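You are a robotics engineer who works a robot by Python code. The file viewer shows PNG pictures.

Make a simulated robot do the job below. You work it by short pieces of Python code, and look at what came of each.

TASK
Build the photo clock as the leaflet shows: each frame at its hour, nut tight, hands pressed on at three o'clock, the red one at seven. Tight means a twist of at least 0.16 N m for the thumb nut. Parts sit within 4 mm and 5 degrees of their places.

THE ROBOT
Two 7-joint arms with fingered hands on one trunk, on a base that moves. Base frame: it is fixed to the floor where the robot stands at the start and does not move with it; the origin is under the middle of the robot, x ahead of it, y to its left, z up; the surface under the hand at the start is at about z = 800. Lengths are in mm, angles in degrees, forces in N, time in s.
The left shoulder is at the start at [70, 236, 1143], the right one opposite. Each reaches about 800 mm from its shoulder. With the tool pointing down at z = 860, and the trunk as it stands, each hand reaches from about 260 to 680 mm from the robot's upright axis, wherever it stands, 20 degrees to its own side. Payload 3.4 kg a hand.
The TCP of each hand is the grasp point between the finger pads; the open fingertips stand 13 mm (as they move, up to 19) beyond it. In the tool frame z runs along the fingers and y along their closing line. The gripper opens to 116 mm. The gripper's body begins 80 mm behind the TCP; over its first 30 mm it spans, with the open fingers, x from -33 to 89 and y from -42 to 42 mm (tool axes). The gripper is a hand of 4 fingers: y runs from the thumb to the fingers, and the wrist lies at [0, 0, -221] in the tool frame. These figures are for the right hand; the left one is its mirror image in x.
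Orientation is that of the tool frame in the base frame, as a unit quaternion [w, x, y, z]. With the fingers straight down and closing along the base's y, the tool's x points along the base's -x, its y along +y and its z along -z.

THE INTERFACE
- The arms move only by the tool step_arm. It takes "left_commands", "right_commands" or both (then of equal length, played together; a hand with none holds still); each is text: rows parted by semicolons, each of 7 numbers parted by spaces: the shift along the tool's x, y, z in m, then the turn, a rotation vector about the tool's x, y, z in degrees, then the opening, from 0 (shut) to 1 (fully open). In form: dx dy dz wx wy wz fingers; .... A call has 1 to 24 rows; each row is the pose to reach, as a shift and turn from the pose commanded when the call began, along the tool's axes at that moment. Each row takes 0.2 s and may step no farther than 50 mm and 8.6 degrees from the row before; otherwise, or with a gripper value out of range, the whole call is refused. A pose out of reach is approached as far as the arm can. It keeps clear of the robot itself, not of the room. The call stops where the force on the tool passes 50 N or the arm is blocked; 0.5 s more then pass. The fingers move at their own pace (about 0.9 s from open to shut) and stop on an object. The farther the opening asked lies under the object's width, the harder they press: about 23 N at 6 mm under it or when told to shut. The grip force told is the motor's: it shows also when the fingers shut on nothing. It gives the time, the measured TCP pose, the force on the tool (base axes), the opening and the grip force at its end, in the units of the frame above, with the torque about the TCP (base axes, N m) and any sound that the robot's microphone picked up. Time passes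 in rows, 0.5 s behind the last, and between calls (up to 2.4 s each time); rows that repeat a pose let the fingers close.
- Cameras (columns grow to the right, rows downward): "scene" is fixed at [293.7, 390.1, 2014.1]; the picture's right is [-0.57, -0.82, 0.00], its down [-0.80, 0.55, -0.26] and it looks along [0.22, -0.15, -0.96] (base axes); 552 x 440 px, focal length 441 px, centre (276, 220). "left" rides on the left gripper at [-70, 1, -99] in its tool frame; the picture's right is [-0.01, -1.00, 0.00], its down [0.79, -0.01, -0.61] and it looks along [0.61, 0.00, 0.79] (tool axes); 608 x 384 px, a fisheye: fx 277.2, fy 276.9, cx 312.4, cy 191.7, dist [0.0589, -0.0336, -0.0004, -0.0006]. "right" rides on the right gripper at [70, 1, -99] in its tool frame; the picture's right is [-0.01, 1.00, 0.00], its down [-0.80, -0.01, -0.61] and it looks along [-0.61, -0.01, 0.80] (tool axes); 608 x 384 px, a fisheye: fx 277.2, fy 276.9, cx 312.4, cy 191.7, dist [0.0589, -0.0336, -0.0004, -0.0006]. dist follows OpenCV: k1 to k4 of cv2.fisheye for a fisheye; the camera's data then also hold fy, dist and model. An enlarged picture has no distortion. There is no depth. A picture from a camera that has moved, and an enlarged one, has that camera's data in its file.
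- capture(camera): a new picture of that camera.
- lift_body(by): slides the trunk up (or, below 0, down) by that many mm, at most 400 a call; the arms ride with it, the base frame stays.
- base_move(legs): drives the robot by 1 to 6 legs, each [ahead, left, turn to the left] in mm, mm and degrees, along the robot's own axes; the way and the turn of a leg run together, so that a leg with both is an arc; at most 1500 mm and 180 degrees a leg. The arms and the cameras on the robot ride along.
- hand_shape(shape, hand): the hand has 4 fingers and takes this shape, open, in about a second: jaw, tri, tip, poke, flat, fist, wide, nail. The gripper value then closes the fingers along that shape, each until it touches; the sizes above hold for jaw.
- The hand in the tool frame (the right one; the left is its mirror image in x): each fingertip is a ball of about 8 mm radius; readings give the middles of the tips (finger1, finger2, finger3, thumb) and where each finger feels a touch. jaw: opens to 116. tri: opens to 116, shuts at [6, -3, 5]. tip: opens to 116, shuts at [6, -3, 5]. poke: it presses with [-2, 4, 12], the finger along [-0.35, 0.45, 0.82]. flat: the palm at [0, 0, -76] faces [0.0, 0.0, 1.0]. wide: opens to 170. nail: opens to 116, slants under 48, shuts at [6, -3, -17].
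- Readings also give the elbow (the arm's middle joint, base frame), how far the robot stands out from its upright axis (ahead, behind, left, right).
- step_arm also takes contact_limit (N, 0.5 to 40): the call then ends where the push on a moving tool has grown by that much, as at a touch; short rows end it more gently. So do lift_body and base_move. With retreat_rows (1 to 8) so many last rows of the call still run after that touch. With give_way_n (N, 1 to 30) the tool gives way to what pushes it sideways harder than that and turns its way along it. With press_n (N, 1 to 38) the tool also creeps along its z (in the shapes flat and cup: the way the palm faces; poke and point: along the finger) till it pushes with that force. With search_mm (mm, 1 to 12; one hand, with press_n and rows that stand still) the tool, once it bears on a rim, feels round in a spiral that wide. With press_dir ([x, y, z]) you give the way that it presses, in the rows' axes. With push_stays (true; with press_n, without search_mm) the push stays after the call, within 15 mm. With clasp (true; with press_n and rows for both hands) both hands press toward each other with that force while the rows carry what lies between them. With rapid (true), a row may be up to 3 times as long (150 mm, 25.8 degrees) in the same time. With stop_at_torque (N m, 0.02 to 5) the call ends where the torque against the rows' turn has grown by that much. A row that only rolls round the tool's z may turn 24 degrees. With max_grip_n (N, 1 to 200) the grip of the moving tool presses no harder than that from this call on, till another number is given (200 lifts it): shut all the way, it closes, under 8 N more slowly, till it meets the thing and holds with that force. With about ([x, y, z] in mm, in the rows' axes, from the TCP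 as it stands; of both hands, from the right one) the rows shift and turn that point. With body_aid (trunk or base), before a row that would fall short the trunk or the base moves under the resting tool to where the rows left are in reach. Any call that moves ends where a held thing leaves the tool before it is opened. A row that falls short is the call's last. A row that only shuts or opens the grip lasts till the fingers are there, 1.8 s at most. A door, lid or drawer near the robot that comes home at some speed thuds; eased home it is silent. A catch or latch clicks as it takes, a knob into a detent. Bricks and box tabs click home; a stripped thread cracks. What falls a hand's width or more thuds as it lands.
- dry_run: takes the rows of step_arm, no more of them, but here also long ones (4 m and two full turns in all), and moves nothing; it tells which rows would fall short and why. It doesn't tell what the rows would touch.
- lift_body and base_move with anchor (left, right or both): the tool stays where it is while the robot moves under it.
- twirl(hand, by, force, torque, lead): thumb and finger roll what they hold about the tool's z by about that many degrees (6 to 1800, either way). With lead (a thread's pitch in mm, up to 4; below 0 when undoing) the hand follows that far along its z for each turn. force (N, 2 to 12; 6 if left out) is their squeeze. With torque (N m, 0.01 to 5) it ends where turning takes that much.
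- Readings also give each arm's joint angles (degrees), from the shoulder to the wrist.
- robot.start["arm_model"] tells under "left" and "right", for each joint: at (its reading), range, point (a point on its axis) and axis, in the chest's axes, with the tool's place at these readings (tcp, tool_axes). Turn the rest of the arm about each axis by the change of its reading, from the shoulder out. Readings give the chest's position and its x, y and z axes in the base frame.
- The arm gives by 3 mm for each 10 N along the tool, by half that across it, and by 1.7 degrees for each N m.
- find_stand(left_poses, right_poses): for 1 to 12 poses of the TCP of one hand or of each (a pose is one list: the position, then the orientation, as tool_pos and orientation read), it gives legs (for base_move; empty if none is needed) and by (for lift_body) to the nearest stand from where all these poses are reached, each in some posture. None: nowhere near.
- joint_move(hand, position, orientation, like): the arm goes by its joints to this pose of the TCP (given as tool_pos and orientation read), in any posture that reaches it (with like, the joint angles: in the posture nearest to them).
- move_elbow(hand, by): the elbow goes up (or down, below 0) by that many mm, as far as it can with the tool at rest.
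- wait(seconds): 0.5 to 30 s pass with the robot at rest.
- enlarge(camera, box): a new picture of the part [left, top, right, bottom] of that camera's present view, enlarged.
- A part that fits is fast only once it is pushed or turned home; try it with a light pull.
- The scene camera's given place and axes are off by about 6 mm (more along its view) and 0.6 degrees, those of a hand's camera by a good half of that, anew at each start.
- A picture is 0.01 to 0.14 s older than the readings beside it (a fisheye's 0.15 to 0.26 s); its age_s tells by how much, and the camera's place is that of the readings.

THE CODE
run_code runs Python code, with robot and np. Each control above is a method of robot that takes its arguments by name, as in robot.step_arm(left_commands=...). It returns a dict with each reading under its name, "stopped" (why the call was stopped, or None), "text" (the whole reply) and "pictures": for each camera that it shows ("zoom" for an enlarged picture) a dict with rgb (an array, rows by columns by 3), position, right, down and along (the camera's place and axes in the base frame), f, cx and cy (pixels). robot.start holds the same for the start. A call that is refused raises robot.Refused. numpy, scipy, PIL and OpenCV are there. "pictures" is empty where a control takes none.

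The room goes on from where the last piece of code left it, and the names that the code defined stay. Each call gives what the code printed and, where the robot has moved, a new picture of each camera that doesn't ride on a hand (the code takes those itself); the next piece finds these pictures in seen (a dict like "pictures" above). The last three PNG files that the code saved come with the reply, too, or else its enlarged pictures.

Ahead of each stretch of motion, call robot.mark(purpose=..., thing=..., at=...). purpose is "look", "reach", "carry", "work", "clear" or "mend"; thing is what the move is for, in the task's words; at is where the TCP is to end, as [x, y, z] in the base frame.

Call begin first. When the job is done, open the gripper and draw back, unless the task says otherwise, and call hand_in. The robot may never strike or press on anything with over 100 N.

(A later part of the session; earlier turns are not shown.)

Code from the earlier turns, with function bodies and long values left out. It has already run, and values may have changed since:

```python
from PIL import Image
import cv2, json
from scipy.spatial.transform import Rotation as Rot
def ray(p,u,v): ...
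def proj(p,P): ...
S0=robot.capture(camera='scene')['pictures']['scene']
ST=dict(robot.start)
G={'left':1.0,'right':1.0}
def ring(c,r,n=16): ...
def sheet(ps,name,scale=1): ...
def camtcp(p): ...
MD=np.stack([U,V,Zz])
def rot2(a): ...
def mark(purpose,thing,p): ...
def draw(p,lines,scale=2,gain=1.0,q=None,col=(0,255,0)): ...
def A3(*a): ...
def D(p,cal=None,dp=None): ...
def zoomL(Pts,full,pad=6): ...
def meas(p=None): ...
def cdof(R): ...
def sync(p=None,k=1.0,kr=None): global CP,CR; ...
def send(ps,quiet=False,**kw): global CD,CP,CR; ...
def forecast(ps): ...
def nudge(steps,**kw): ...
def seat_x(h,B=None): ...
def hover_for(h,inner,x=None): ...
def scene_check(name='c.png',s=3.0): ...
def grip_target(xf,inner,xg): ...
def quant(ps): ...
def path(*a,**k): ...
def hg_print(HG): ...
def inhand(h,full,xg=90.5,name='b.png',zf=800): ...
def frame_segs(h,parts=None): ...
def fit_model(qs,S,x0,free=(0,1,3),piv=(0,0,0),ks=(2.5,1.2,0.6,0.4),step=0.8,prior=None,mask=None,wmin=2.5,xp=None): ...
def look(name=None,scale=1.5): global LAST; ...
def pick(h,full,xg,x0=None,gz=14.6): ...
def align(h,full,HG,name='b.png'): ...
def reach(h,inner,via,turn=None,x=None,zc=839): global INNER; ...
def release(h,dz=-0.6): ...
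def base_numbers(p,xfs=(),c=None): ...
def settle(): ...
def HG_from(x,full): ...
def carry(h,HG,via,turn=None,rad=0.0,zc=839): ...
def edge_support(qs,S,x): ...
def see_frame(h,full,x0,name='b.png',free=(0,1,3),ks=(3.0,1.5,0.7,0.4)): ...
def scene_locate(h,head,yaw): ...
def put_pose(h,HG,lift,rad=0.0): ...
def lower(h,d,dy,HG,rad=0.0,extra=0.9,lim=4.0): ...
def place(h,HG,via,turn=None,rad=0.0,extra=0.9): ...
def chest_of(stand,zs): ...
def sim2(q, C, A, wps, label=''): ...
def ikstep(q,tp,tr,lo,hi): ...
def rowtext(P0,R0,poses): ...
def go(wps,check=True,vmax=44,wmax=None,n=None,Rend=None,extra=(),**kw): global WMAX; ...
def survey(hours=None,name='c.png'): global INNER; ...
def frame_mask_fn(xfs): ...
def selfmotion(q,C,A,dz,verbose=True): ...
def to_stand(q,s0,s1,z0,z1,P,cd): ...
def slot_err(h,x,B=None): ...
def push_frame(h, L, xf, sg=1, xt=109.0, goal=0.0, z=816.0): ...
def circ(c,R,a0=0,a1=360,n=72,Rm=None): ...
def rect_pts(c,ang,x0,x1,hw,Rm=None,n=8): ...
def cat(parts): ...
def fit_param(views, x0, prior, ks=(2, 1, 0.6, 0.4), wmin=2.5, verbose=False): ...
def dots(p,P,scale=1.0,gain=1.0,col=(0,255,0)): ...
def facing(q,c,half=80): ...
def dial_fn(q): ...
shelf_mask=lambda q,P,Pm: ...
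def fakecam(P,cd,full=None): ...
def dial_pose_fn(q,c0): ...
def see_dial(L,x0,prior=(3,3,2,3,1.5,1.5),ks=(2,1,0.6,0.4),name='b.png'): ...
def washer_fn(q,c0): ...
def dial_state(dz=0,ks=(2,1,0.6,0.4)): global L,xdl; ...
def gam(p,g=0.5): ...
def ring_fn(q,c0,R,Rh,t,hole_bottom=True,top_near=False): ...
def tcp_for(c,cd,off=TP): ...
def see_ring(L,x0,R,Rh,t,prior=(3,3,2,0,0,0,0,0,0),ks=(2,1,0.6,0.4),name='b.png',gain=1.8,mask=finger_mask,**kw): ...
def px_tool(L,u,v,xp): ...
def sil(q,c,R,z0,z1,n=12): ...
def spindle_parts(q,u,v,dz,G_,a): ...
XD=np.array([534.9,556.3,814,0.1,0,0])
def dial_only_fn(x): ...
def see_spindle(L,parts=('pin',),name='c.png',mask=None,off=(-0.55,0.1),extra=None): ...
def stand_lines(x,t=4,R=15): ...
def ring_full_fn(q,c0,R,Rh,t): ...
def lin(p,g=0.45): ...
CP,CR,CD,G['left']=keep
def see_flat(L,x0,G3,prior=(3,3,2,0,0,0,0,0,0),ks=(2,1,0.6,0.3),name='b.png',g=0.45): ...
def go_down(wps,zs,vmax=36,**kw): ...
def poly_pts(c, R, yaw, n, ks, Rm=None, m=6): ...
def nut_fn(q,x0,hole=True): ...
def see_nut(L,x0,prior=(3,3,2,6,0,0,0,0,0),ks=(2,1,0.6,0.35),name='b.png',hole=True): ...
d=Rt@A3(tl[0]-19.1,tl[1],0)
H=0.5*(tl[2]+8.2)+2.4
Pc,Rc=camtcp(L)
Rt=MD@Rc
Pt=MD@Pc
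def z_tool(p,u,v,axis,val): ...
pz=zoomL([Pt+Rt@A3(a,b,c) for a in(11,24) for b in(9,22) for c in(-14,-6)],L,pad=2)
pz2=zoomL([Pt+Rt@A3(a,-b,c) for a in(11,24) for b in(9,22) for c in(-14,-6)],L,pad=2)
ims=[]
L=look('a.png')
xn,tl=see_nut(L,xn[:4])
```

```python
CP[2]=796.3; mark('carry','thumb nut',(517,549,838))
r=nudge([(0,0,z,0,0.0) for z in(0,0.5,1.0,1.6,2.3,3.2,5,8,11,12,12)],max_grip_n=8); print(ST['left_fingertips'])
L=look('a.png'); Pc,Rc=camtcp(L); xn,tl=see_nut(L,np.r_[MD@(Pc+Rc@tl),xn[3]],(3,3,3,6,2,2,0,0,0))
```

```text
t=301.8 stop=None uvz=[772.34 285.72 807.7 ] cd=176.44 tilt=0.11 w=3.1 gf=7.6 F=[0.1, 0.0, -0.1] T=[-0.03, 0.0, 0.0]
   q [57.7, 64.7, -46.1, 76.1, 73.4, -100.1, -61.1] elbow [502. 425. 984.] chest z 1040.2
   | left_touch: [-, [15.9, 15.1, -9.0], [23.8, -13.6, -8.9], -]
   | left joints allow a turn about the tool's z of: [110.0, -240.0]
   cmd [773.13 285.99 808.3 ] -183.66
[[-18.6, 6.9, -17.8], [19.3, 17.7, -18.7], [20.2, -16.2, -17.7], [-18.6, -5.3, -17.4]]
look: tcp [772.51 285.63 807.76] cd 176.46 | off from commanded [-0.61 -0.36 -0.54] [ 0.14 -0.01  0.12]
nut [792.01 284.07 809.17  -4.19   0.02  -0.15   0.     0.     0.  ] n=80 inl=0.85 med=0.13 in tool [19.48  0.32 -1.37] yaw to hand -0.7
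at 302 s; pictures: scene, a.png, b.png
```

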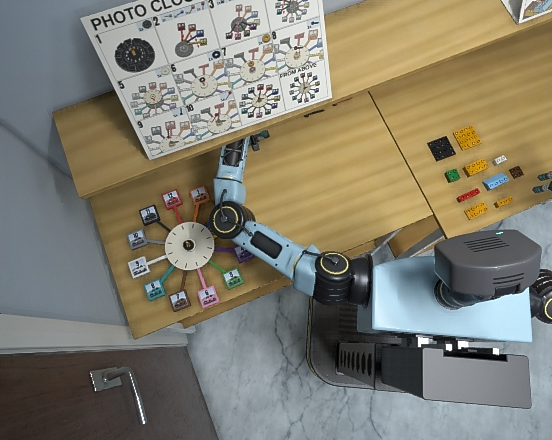

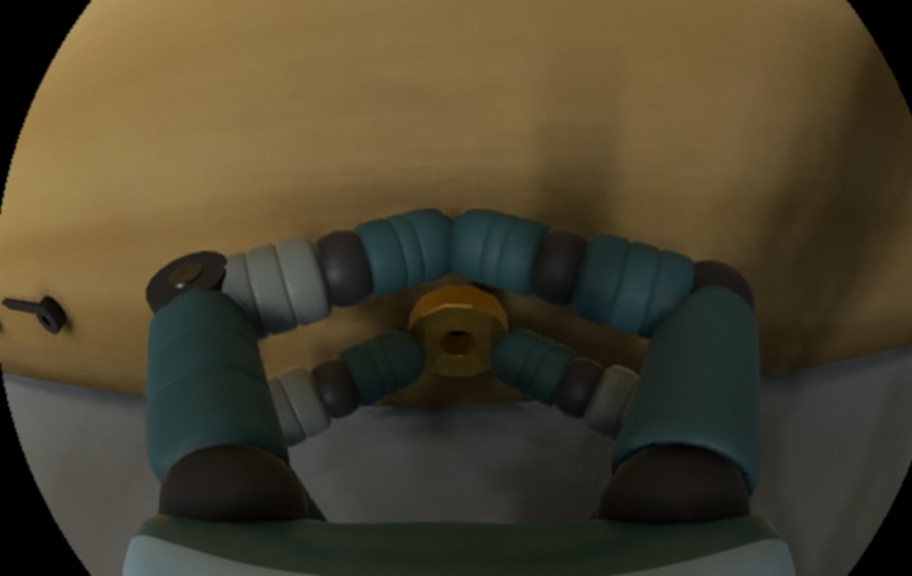

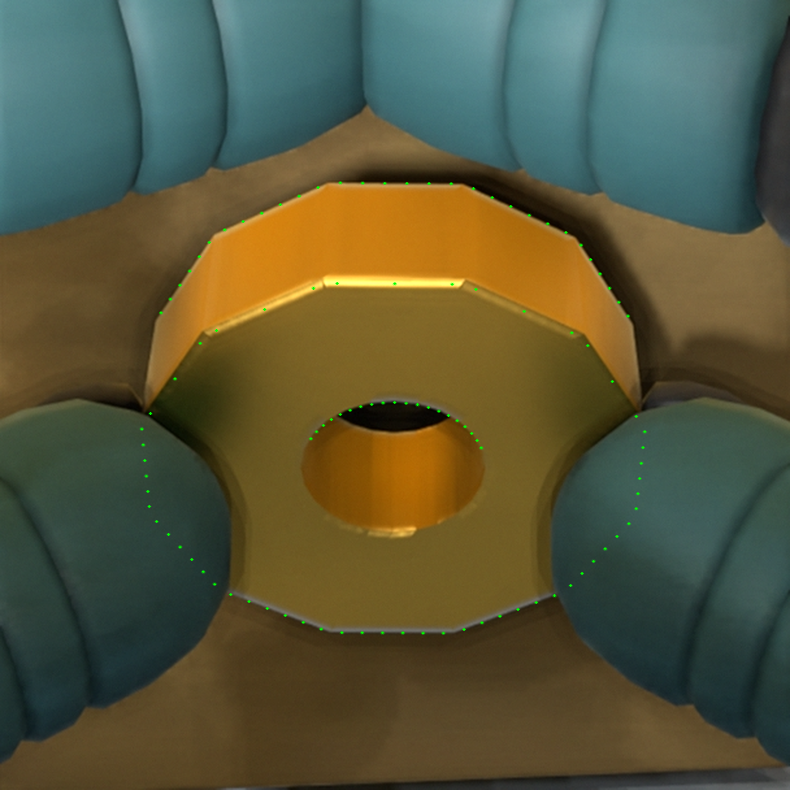

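```python
NT=A3(19.5,0.32,-1.8); SPN=A3(534.6,557.0,0); sync(L,0.9,0.3); cdn=-80; T=tcp_for(SPN,cdn,NT); print(T); mark('carry','thumb nut',(*T,838))
r=go_down([(762,290,826,-183,0),(660,375,842,-152,0),(578,452,851,-118,0),(T[0]+10,T[1]-45,871,-92,0),(*T,871,cdn,0)],[867,860,853,851.5,851.5],vmax=36)
settle(); L=look('a.png'); Pc,Rc=camtcp(L); print(ST.get('left_touch'))
sp,xd_=see_spindle(L); xn,tl=see_nut(L,np.r_[MD@(Pc+Rc@tl),cdof(MD@Rc)-0.7],(3,3,1,6,1,1,0,0,0),hole=False); print('offset',(sp-xn[:3])[:2].round(2))
```

```text
[537.67100098 537.7406814 ]
forecast: rows 23 shelf clearance 17 at [ 624.  398. 1068.] max v 586 q7 -60..10 end q [ 51. 140. -74. 112. 114. -70.  10.] elbow [ 249.  512. 1166.] err 0.0
t=306.4 stop=None uvz=[537.85 538.95 851.9 ] cd=-80.28 tilt=0.26 w=2.8 gf=8.5 F=[0.6, -0.3, -0.6] T=[-0.01, 0.01, 0.03]
   q [51.0, 139.6, -73.6, 112.1, 113.6, -70.0, 10.1] elbow [ 246.  515. 1165.] chest z 1039.6
   | left_touch: [-, [17.7, 14.3, -9.4], [23.3, -13.5, -8.8], -]
   | left joints allow a turn about the tool's z of: [180.0, -170.0]
   cmd [537.67 537.74 851.5 ] -80.0
look: tcp [537.56 539.3  852.44] cd -80.21 | off from commanded [-0.11  1.56  0.94] [ 0.17 -0.17 -0.21]
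[None, [18.1, 14.6, -9.4], [22.5, -13.6, -8.1], None]
dial [536.42 556.48 814.34   0.14  -0.04   0.  ] n=209 inl=0.90 med=0.34
spindle [536.17 556.59] dz 0.34 n=48 inl=0.90 med=0.44 from dial [-0.25  0.1 ]
nut [534.48 559.68 853.47 -86.25   0.57  -0.6    0.     0.     0.  ] n=60 inl=0.85 med=0.50 in tool [20.44  0.41 -0.74] yaw to hand -6.0
offset [ 1.69 -3.09]
at 307 s; pictures: scene, a.png, c.png, b.png
```

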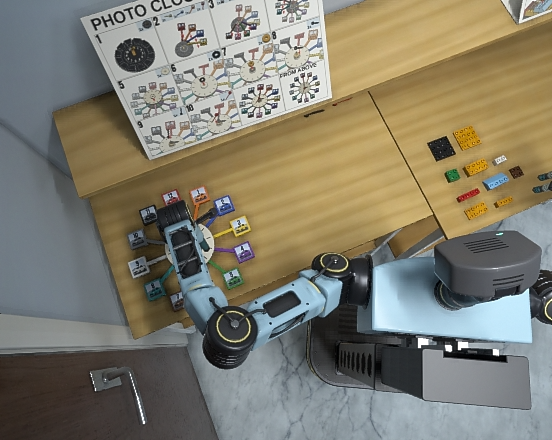

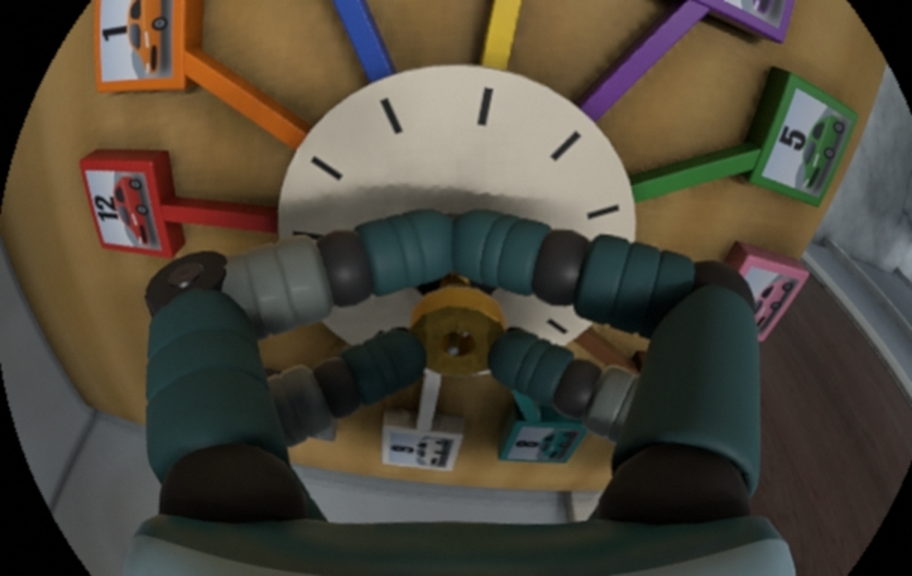

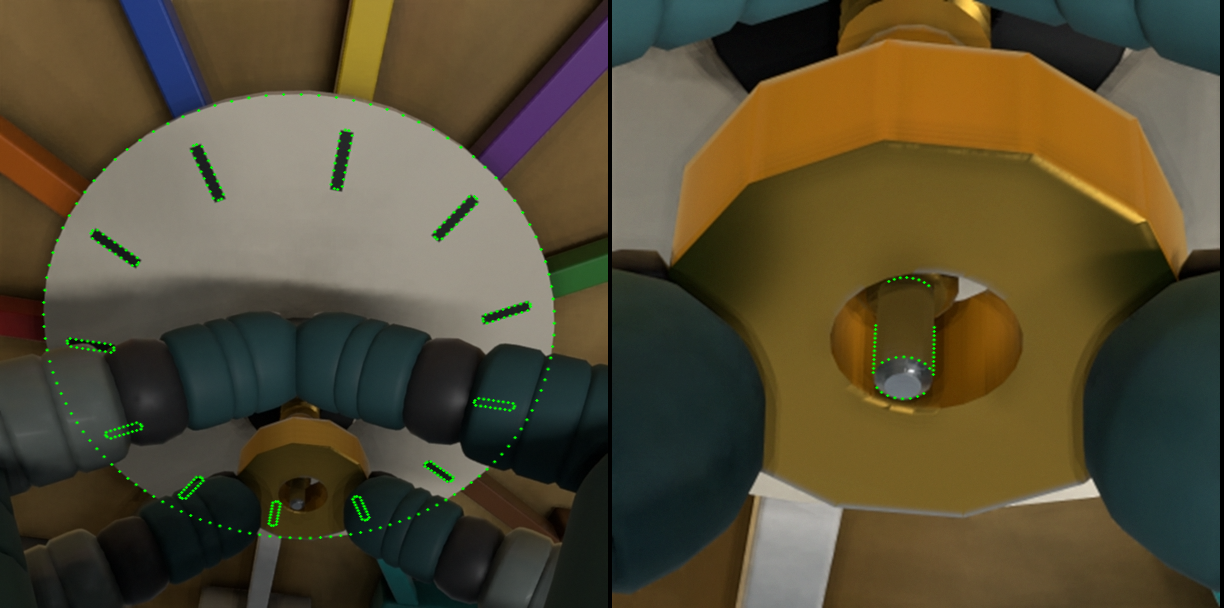

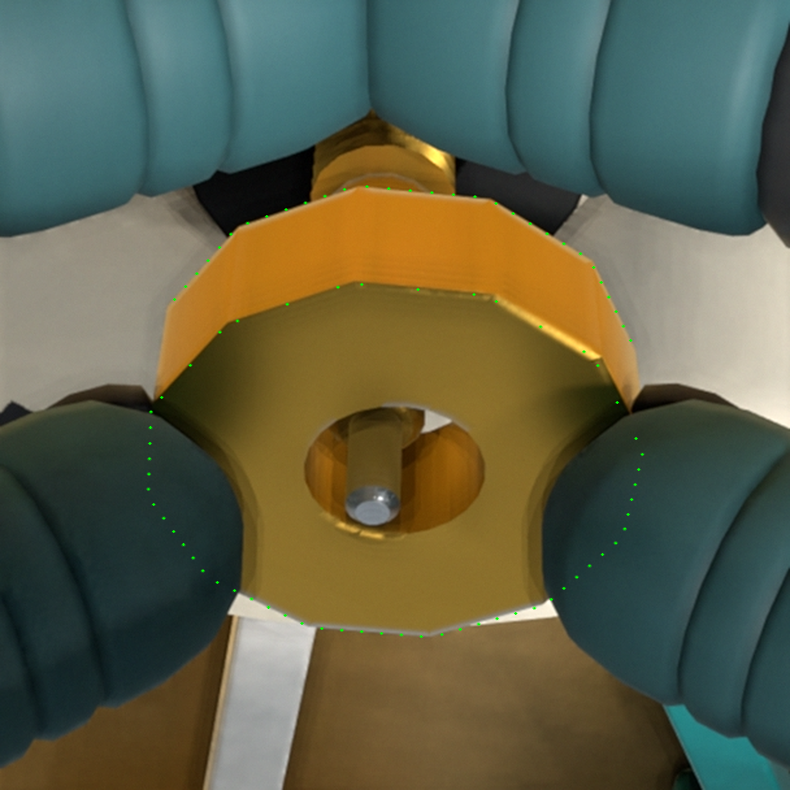

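```python
d=A3(1.62,-2.8,0); H=xn[2]-sp[2]-844.0
r=nudge([(d[0]*0.7,d[1]*0.7,0,0),(d[0],d[1],-0.5,0),(d[0],d[1],-3,0),(d[0],d[1],-6.5,0),(d[0],d[1],-H,0),(d[0],d[1],-H,0)],contact_limit=2.5)
settle(); L=look('a.png'); Pc,Rc=camtcp(L)
sp,xd_=see_spindle(L,('s3','pin')); xn,tl=see_nut(L,np.r_[MD@(Pc+Rc@tl),cdof(MD@Rc)-6.5],(3,3,1,6,1,1,0,0,0),hole=False); print('offset',(sp-xn[:3])[:2].round(2),'nut bottom',xn[2]-sp[2])
```

```text
t=308.5 stop=stopped in row 6 (left hand): the force on the tool changed by as much as was asked; the commanded pose now lies on the row's line, as far along as the tool got uvz=[539.41 535.8  847.7 ] cd=-80.12 tilt=0.41 w=2.8 gf=8.1 F=[0.8, 0.0, -0.7] T=[-0.01, 0.0, 0.0]
   q [50.8, 139.0, -73.8, 112.3, 113.2, -69.3, 10.8] elbow [ 249.  515. 1165.] chest z 1039.6
   | left_touch: [-, [18.9, 13.8, -9.1], [23.1, -14.3, -8.9], -]
   | left joints allow a turn about the tool's z of: [180.0, -170.0]
   | stopped in row 6 (left hand): the force on the tool changed by as much as was asked; the commanded pose now lies on the row's line, as far along as the tool got
   cmd [539.41 535.8  847.7 ] -80.12
look: tcp [540.1  536.43 847.66] cd -80.2 | off from commanded [ 0.69  0.64 -0.04] [ 0.08 -0.17 -0.21]
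dial [536.89 556.37 813.75   0.13  -0.06  -0.14] n=184 inl=0.90 med=0.38
spindle [536.64 556.53] dz -0.25 n=73 inl=0.59 med=0.70 from dial [-0.25  0.16]
nut [537.36 557.06 848.31 -86.98   1.12  -0.35   0.     0.     0.  ] n=52 inl=0.90 med=0.49 in tool [20.53  0.5  -0.7 ] yaw to hand -6.7
offset [-0.72 -0.53] nut bottom 848.55716615557
at 309 s; pictures: scene, a.png, c.png, b.png
```

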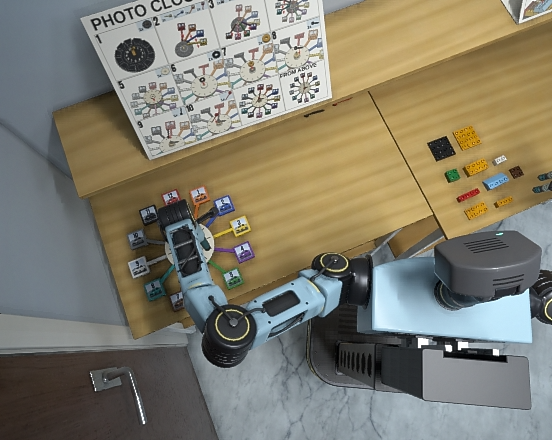

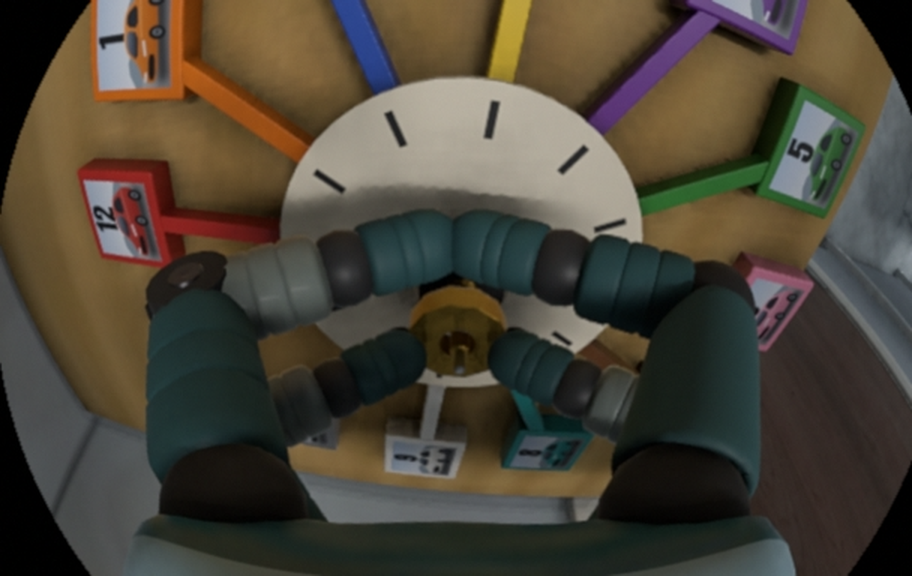

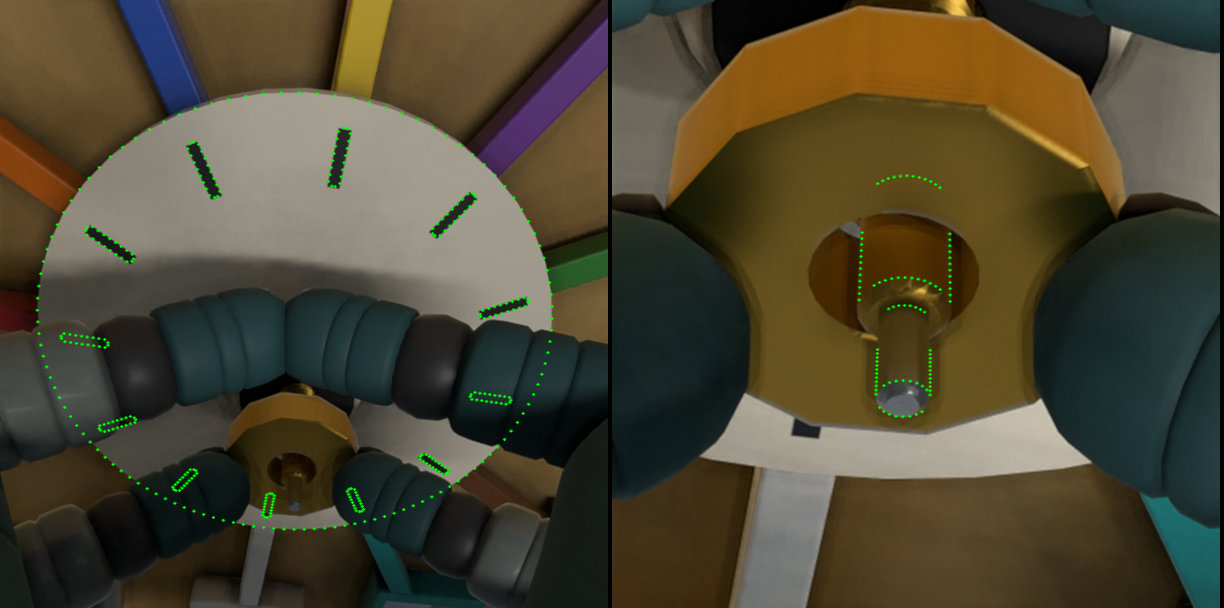

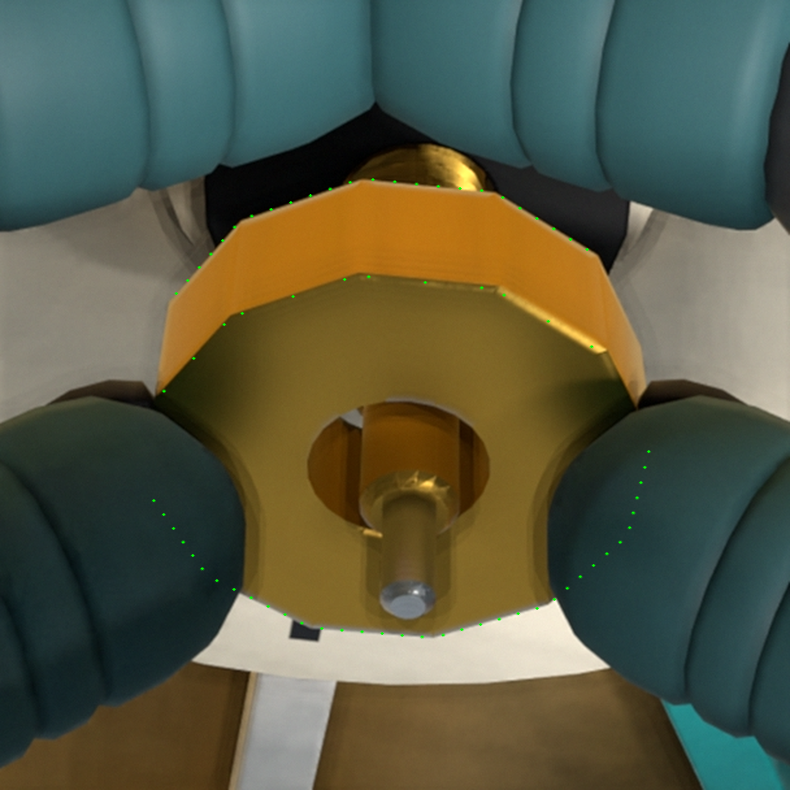

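```python
sync(L,0.5,0.3)
r=nudge([(-0.7,-0.4,0,0),(-0.7,-0.4,-1.5,0),(-0.7,-0.4,-3.0,0)]+[(-0.7,-0.4,-3.0,0)]*7,press_n=3)
L=look('a.png'); Pc,Rc=camtcp(L)
sp,xd_=see_spindle(L,('s3','pin')); xn,tl=see_nut(L,np.r_[MD@(Pc+Rc@tl),cdof(MD@Rc)-6.7],(3,3,1,6,1.5,1.5,0,0,0),hole=False); print('offset',(sp-xn[:3])[:2].round(2),'nut bottom',xn[2]-sp[2])
```

```text
t=311.4 stop=None uvz=[538.29 535.26 838.4 ] cd=-80.12 tilt=0.41 w=3.0 gf=7.8 F=[0.3, 1.2, 0.5] T=[0.02, 0.02, -0.02]
   q [50.8, 138.5, -75.2, 112.7, 112.4, -67.7, 11.1] elbow [ 252.  513. 1166.] chest z 1039.6
   | left_mean force: [-0.04, 1.86, 0.26]
   | left_touch: [-, [17.9, 14.2, -9.1], [22.3, -13.5, -9.2], -]
   | left joints allow a turn about the tool's z of: [180.0, -180.0]
   cmd [539.05 535.71 838.4 ] -80.06
look: tcp [538.43 536.52 837.85] cd -80.19 | off from commanded [-0.62  0.81 -0.55] [ 0.19 -0.26 -0.13]
dial [535.53 556.63 813.33   0.18  -0.1    0.07] n=164 inl=0.91 med=0.29
spindle [535.21 556.6 ] dz -0.67 n=96 inl=0.74 med=0.71 from dial [-0.32 -0.03]
nut [535.48 557.54 838.32 -86.89   2.01  -0.25   0.     0.     0.  ] n=51 inl=0.86 med=0.45 in tool [20.7   0.51 -0.64] yaw to hand -6.7
offset [-0.27 -0.94] nut bottom 838.9909076064037
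at 311 s; pictures: scene, a.png, c.png, b.png
```

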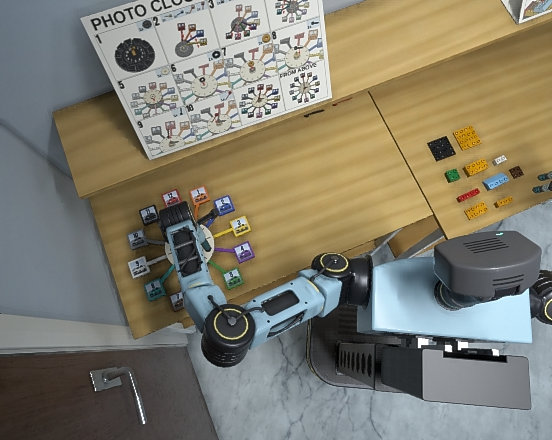

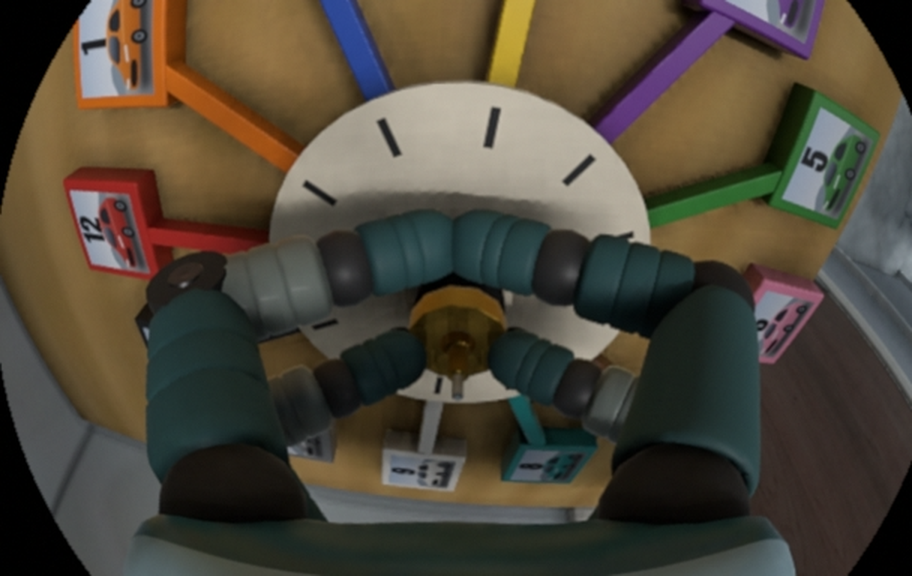

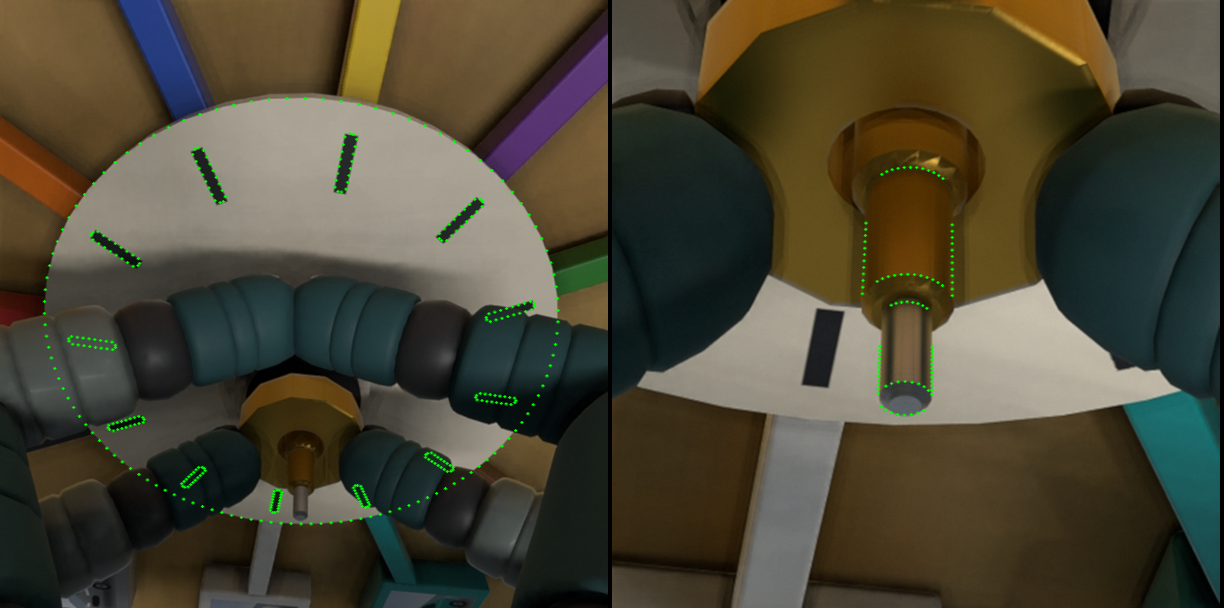

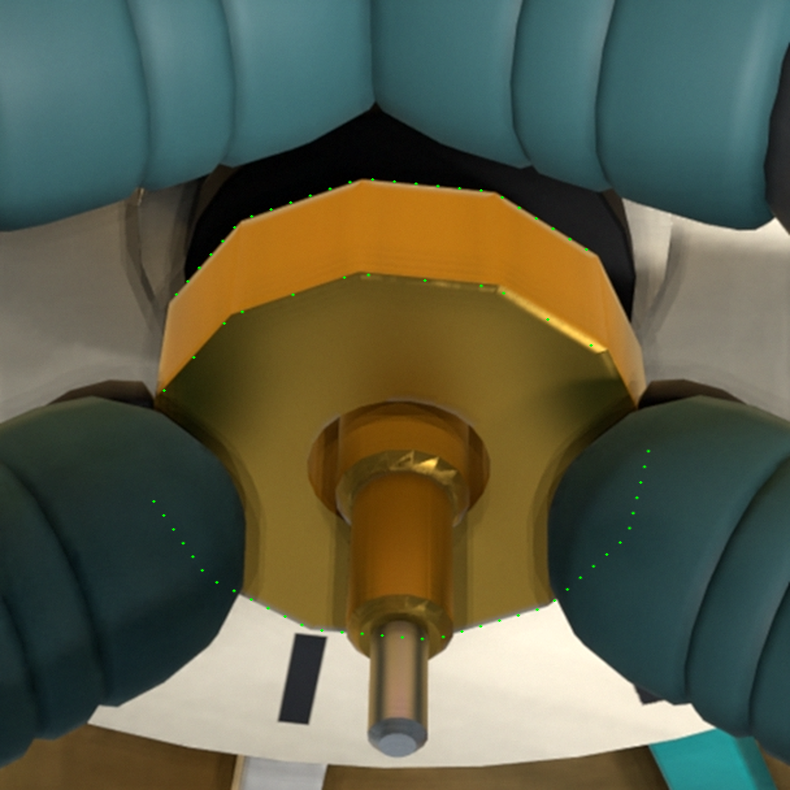

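```python
r=nudge([(0,0.45,0,0)]*5,press_n=3)
L=look('a.png'); Pc,Rc=camtcp(L)
sp,xd_=see_spindle(L,('s3','pin')); xn,tl=see_nut(L,np.r_[MD@(Pc+Rc@tl),cdof(MD@Rc)-6.7],(3,3,1,6,1.5,1.5,0,0,0),hole=False); print('offset',(sp-xn[:3])[:2].round(2),'nut bottom',xn[2]-sp[2]); print('axis in tool',((MD@Rc).T@(np.r_[sp[:2],840]-MD@Pc)).round(2))
```

```text
t=312.6 stop=None uvz=[538.86 535.99 837.9 ] cd=-80.12 tilt=0.47 w=3.0 gf=7.8 F=[-0.1, 1.3, 3.3] T=[0.06, -0.01, 0.02]
   q [50.7, 138.3, -75.3, 112.6, 112.3, -67.6, 11.3] elbow [ 252.  513. 1166.] chest z 1039.6
   | left_mean force: [-0.65, 1.36, 2.45]
   | left_touch: [-, [19.3, 14.1, -9.1], [22.9, -13.8, -8.3], -]
   | left joints allow a turn about the tool's z of: [180.0, -180.0]
   cmd [539.05 536.16 837.9 ] -80.06
look: tcp [538.49 536.48 837.5 ] cd -80.23 | off from commanded [-0.56  0.31 -0.4 ] [ 0.31 -0.26 -0.17]
dial [535.69 556.15 814.01   0.09  -0.12   0.  ] n=163 inl=0.91 med=0.33
spindle [535.32 556.18] dz 0.01 n=96 inl=0.70 med=1.09 from dial [-0.37  0.03]
nut [535.34 557.19 838.36 -86.99   3.47  -0.26   0.     0.     0.  ] n=53 inl=0.85 med=0.47 in tool [20.72  0.5  -0.92] yaw to hand -6.7
offset [-0.02 -1.02] nut bottom 838.3537646181816
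axis in tool [19.73  0.32 -2.56]
at 313 s; pictures: scene, a.png, c.png, b.png
```

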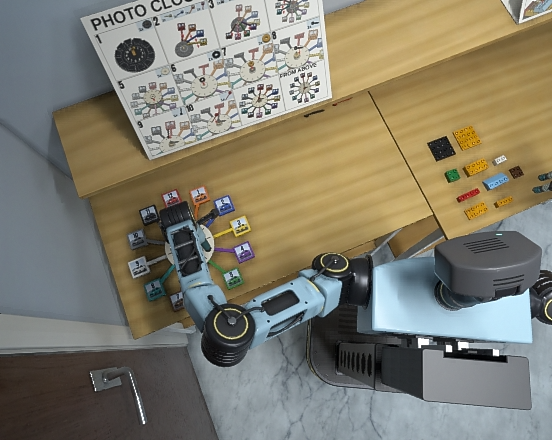

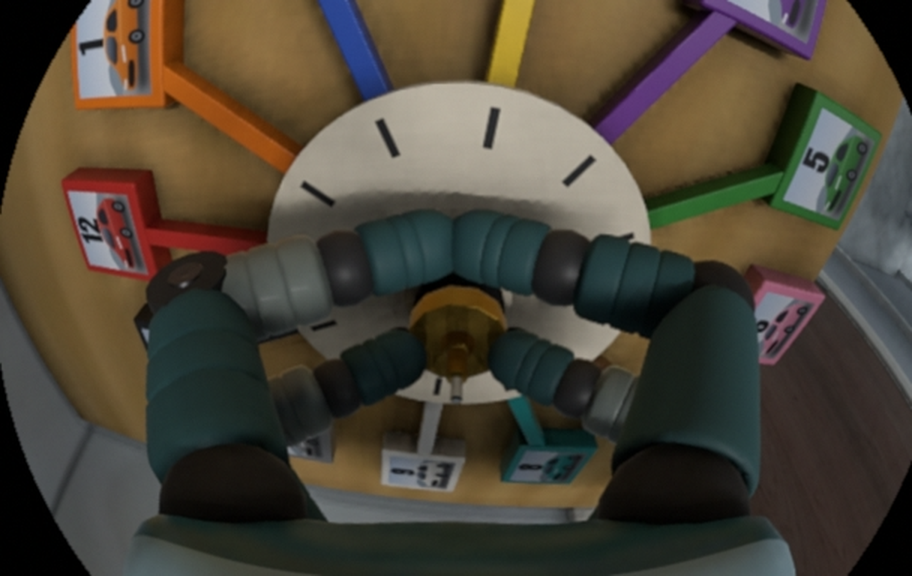

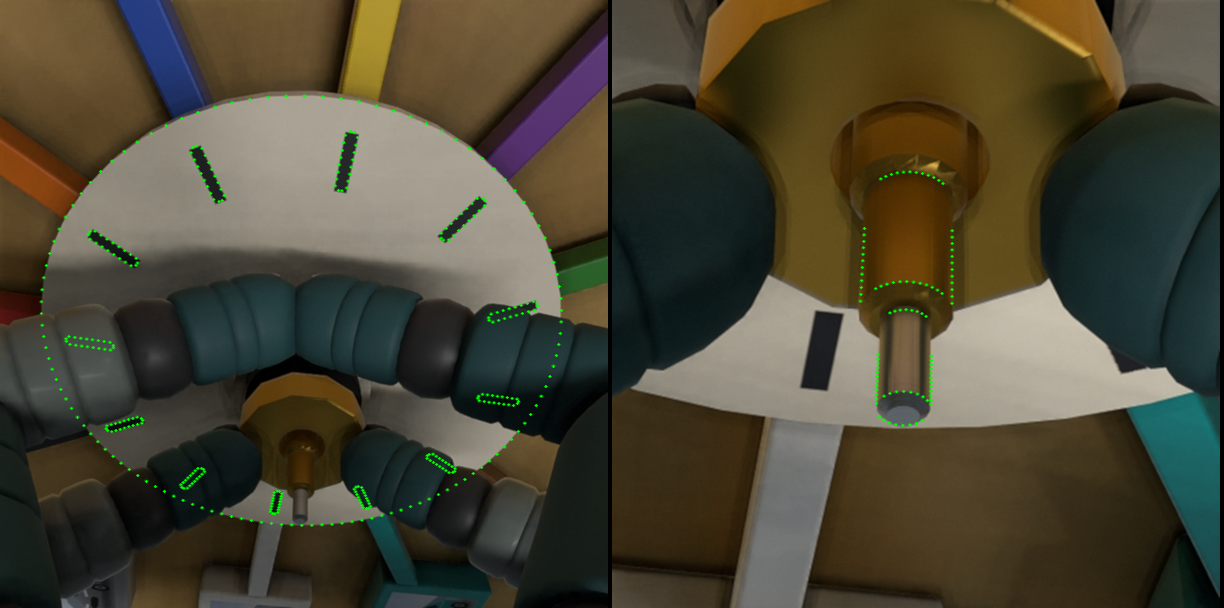

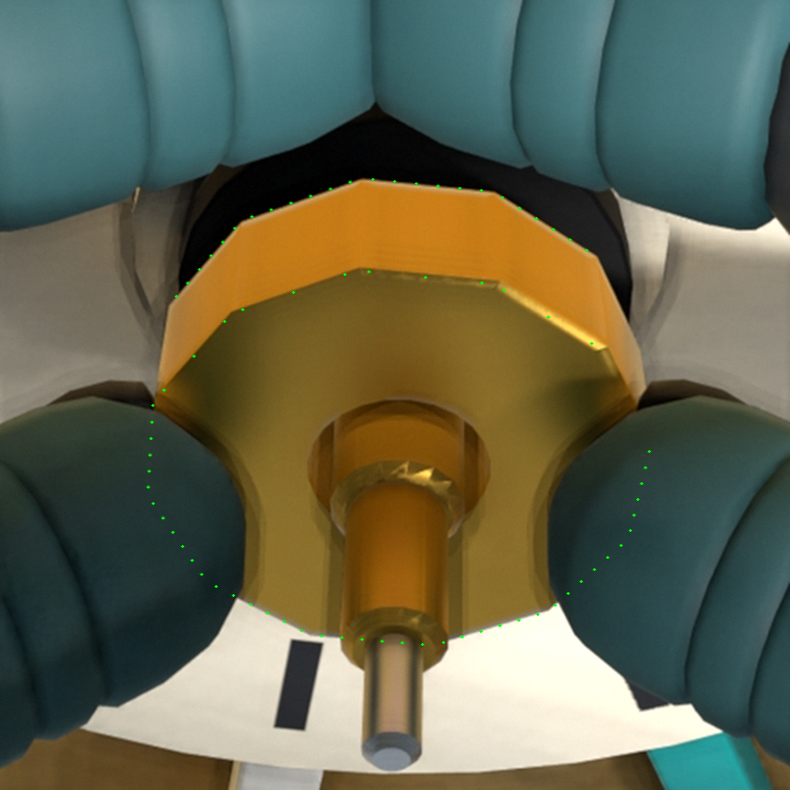

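```python
AX=A3(19.4,0.35,0)
def arc(angs,dz=0.0,g=None,shift=(0,0,0),ax=None):
    ax=AX if ax is None else ax; S=CP+CR@ax; out=[]; n=len(angs)
    for i,a in enumerate(angs):
        R=rot2(a)@CR; k=abs(a/angs[-1]) if angs[-1] else 1
        out.append((S-R@ax+A3(*shift)*min(1,(i+1)/2)+A3(0,0,dz*k),R,G['left'] if g is None else g))
    return out
def ramp(total,step):
    n=max(1,int(np.ceil((abs(total)-0.9*step)/step))); w=np.array([0.5]+[1]*n+[0.4]); return list(np.cumsum(w)/w.sum()*total)
def axis_torque():
    F=MD@np.array(ST['left_contact_force']); T=MD@np.array(ST['left_ft_torque']); r_=CR@AX/1000; return float(T[2]-np.cross(r_,F)[2])
def nut_check(parts=('s3','pin'),yaw=None,z=None):
    global xn,tl,L,sp,xd_
    L=look('a.png'); Pc,Rc=camtcp(L); sp,xd_=see_spindle(L,parts,off=(-0.4,0.2))
    x0=np.r_[sp[:2],(xn[2]-ZREF if z is None else z)+sp[2],xn[3] if yaw is None else yaw]
    xn,tl=see_nut(L,x0,(1,1,2,8,1,1,0,0,0),hole=False); globals()['ZREF']=sp[2]
    print('offset',(sp-xn[:3])[:2].round(2),'nut bottom',round(xn[2]-sp[2],2),'axis in tool',((MD@Rc).T@(np.r_[sp[:2],840]-MD@Pc)).round(2),'axis torque',round(axis_torque(),3))
ZREF=sp[2]; mark('work','thumb nut',(530,539,837))
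CR=Rot.from_matrix([CR,meas(L)[1]]).mean([0.6,0.4]).as_matrix()
ps=arc([0]+ramp(-168,8.2),shift=CR@A3(0.6,0,0)); forecast(ps)
r=send(ps,press_n=2.5,stop_at_torque=0.15)
settle(); nut_check(yaw=CD-6.7)
```

```text
forecast: rows 23 shelf clearance 80 at [ 538.  536. 1059.] max v 611 q7 -161..11 end q [  70.  136.  -82.  106.  102.  -81. -161.] elbow [ 231.  534. 1103.] err 0.0
t=317.6 stop=None uvz=[528.54 577.67 833.6 ] cd=111.89 tilt=0.41 w=2.7 gf=7.4 F=[-0.6, 4.8, 1.4] T=[-0.1, -0.06, 0.0]
   q [69.7, 136.7, -82.7, 106.2, 102.8, -79.5, -161.2] elbow [ 227.  533. 1104.] chest z 1040.4
   | left_touch: [-, [17.8, 13.6, -9.2], [20.7, -14.1, -10.4], -]
   | left joints allow a turn about the tool's z of: [10.0, -360.0]
   cmd [529.07 574.06 833.6 ] -248.13
look: tcp [527.29 577.33 834.85] cd 111.83 | off from commanded [-1.77  3.26  1.25] [-0.34 -0.14 -0.04]
dial [534.39 559.03 815.01   0.22   0.09   0.05] n=164 inl=0.87 med=0.38
spindle [534.   560.05] dz 1.01 n=96 inl=0.64 med=0.95 from dial [-0.39  1.01]
nut [ 534.41  558.88  836.75 -255.25   -0.72    0.28    0.      0.      0.  ] n=47 inl=0.87 med=0.16 in tool [19.84 -0.29 -1.19] yaw to hand -7.1
offset [-0.41  1.17] nut bottom 835.74 axis in tool [18.64 -0.33 -4.45] axis torque 0.004
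at 318 s; pictures: scene, a.png, c.png, b.png
```

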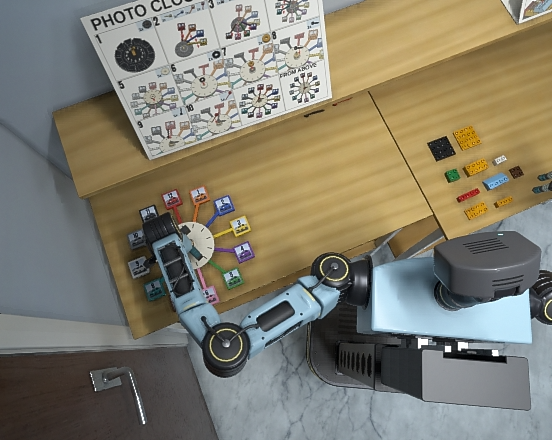

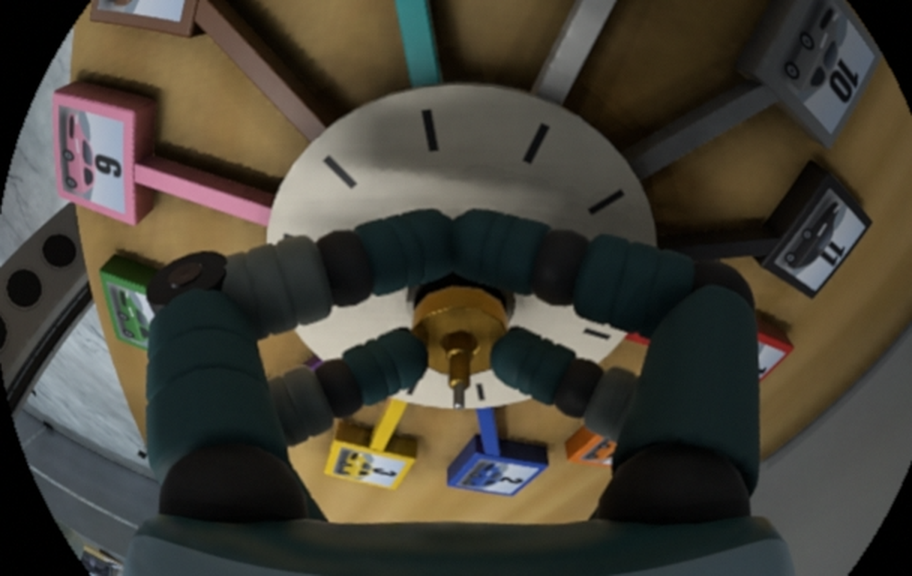

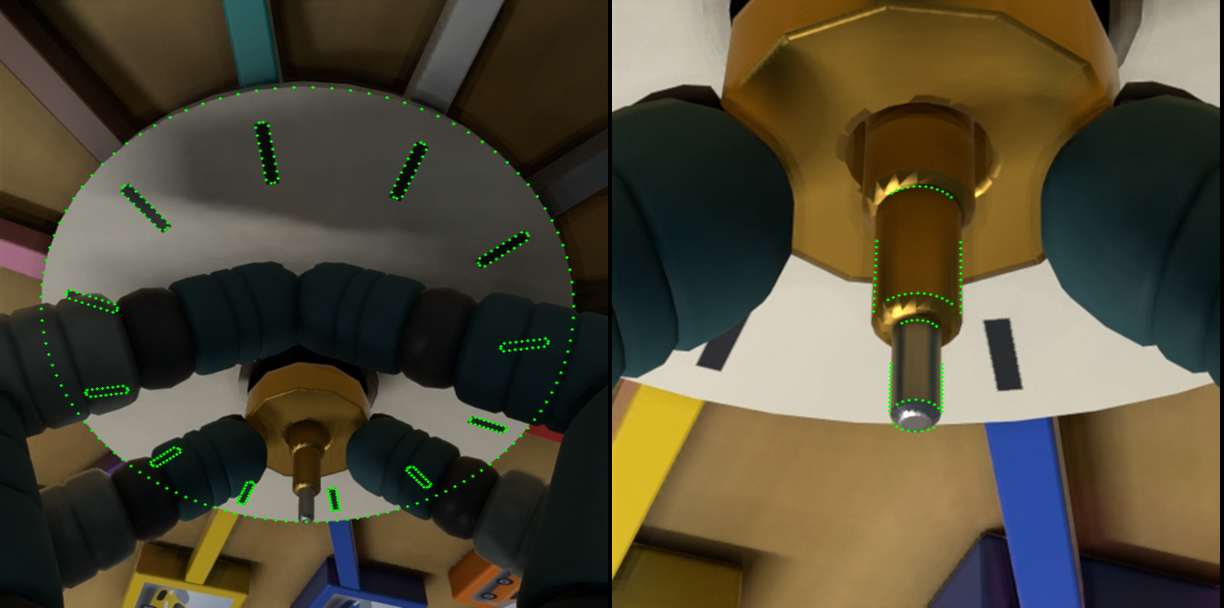

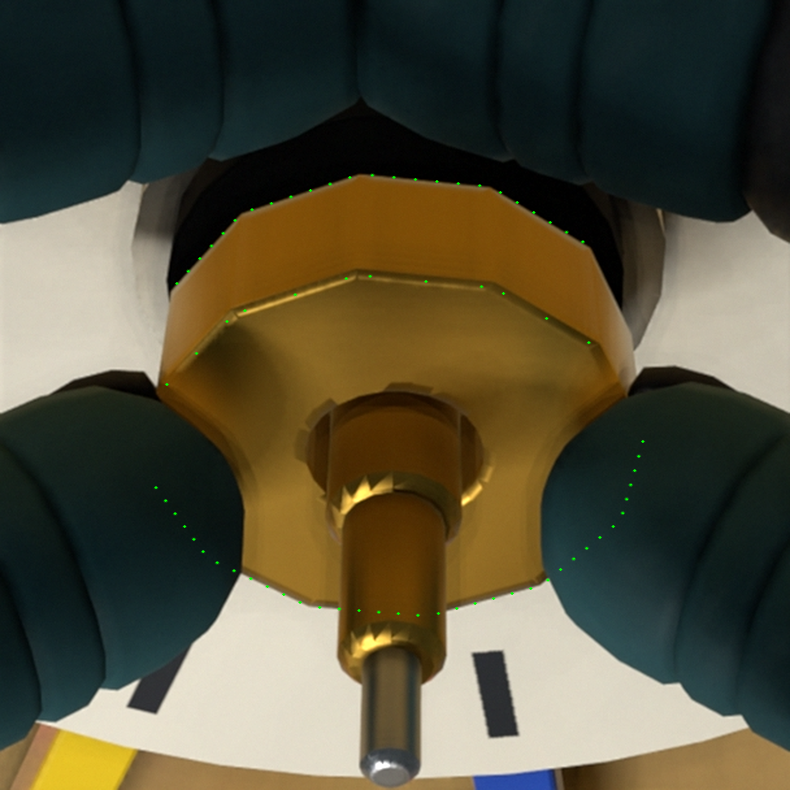

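```python
print(r['text'][:700])
def scene_dial(name=None):
    uv=proj(D(S0),A3(XD[0],XD[1],820)); p=robot.enlarge(camera='scene',box=[int(uv[0]-46),int(uv[1]-37),int(uv[0]+46),int(uv[1]+37)])['pictures']['zoom']
    x,info=fit_param([(D(p),dial_only_fn,None)],XD,(3,3,0,3,0,0),(3,2,1.2,0.9),wmin=6); print('scene dial',x.round(2),info)
    if name: Image.fromarray(dots(p,dial_only_fn(x)[0],2)).save(name)
    return x
scene_dial('a.png'); survey([12,1,2,3,4,5,9,10,11])
```

```text
t: 317.6
left_tool_pos: [633.1, 460.7, 833.6]
left_orientation: [0.003, 0.768, -0.64, 0.002]
left_contact_force: [-0.6, 4.8, 1.4]
left_ft_torque: [-0.1, -0.06, 0.0]
left_gripper_width: 2.7
left_grasp_force: 7.4
left_shape: nail
left_fingertips: [[-18.6, 6.9, -17.8], [19.4, 16.3, -18.4], [19.0, -16.8, -18.4], [-18.6, -5.3, -17.4]]
left_touch: [-, [17.8, 13.6, -9.2], [20.7, -14.1, -10.4], -]
left_joint angles: [69.7, 136.7, -82.7, 106.2, 102.8, -79.5, -161.2]
left_elbow: [328.9, 477.3, 1103.7]
right_tool_pos: [170.6, -390.2, 993.6]
right_orientation: [0.002, 0.53, 0.848, 0.001]
right_contact_force: [-0.4, 0.1, -0.2]
right_ft_torque: [-0.03, -0.02, 0.0]
right_gripper_width: 115.8
right_grasp_fo
scene dial [534.86 556.14 814.     0.2    0.     0.  ] n=253 inl=0.85 med=0.46
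frame 12: head radial 0.2 across 0.4 turn 0.0  n=180 inl=1.00 med=0.24
frame 1: head radial 0.5 across -1.7 turn -1.1  n=180 inl=1.00 med=0.27
frame 2: head radial 0.5 across -1.2 turn -0.4  n=180 inl=1.00 med=0.12
frame 3: head radial 1.0 across -0.7 turn -0.4  n=180 inl=1.00 med=0.31
frame 4: head radial 1.0 across 2.0 turn 1.0  n=180 inl=1.00 med=0.12
frame 5: head radial 1.0 across 2.0 turn 0.9  n=180 inl=1.00 med=0.17
frame 9: head radial -0.6 across 0.2 turn -0.3  n=164 inl=0.91 med=0.43
frame 10: head radial 0.2 across -2.4 turn -1.3  n=173 inl=0.84 med=0.69
frame 11: head radial 0.6 across -0.8 turn -0.8  n=169 inl=0.85 med=0.49
at 318 s; pictures: a.png
```

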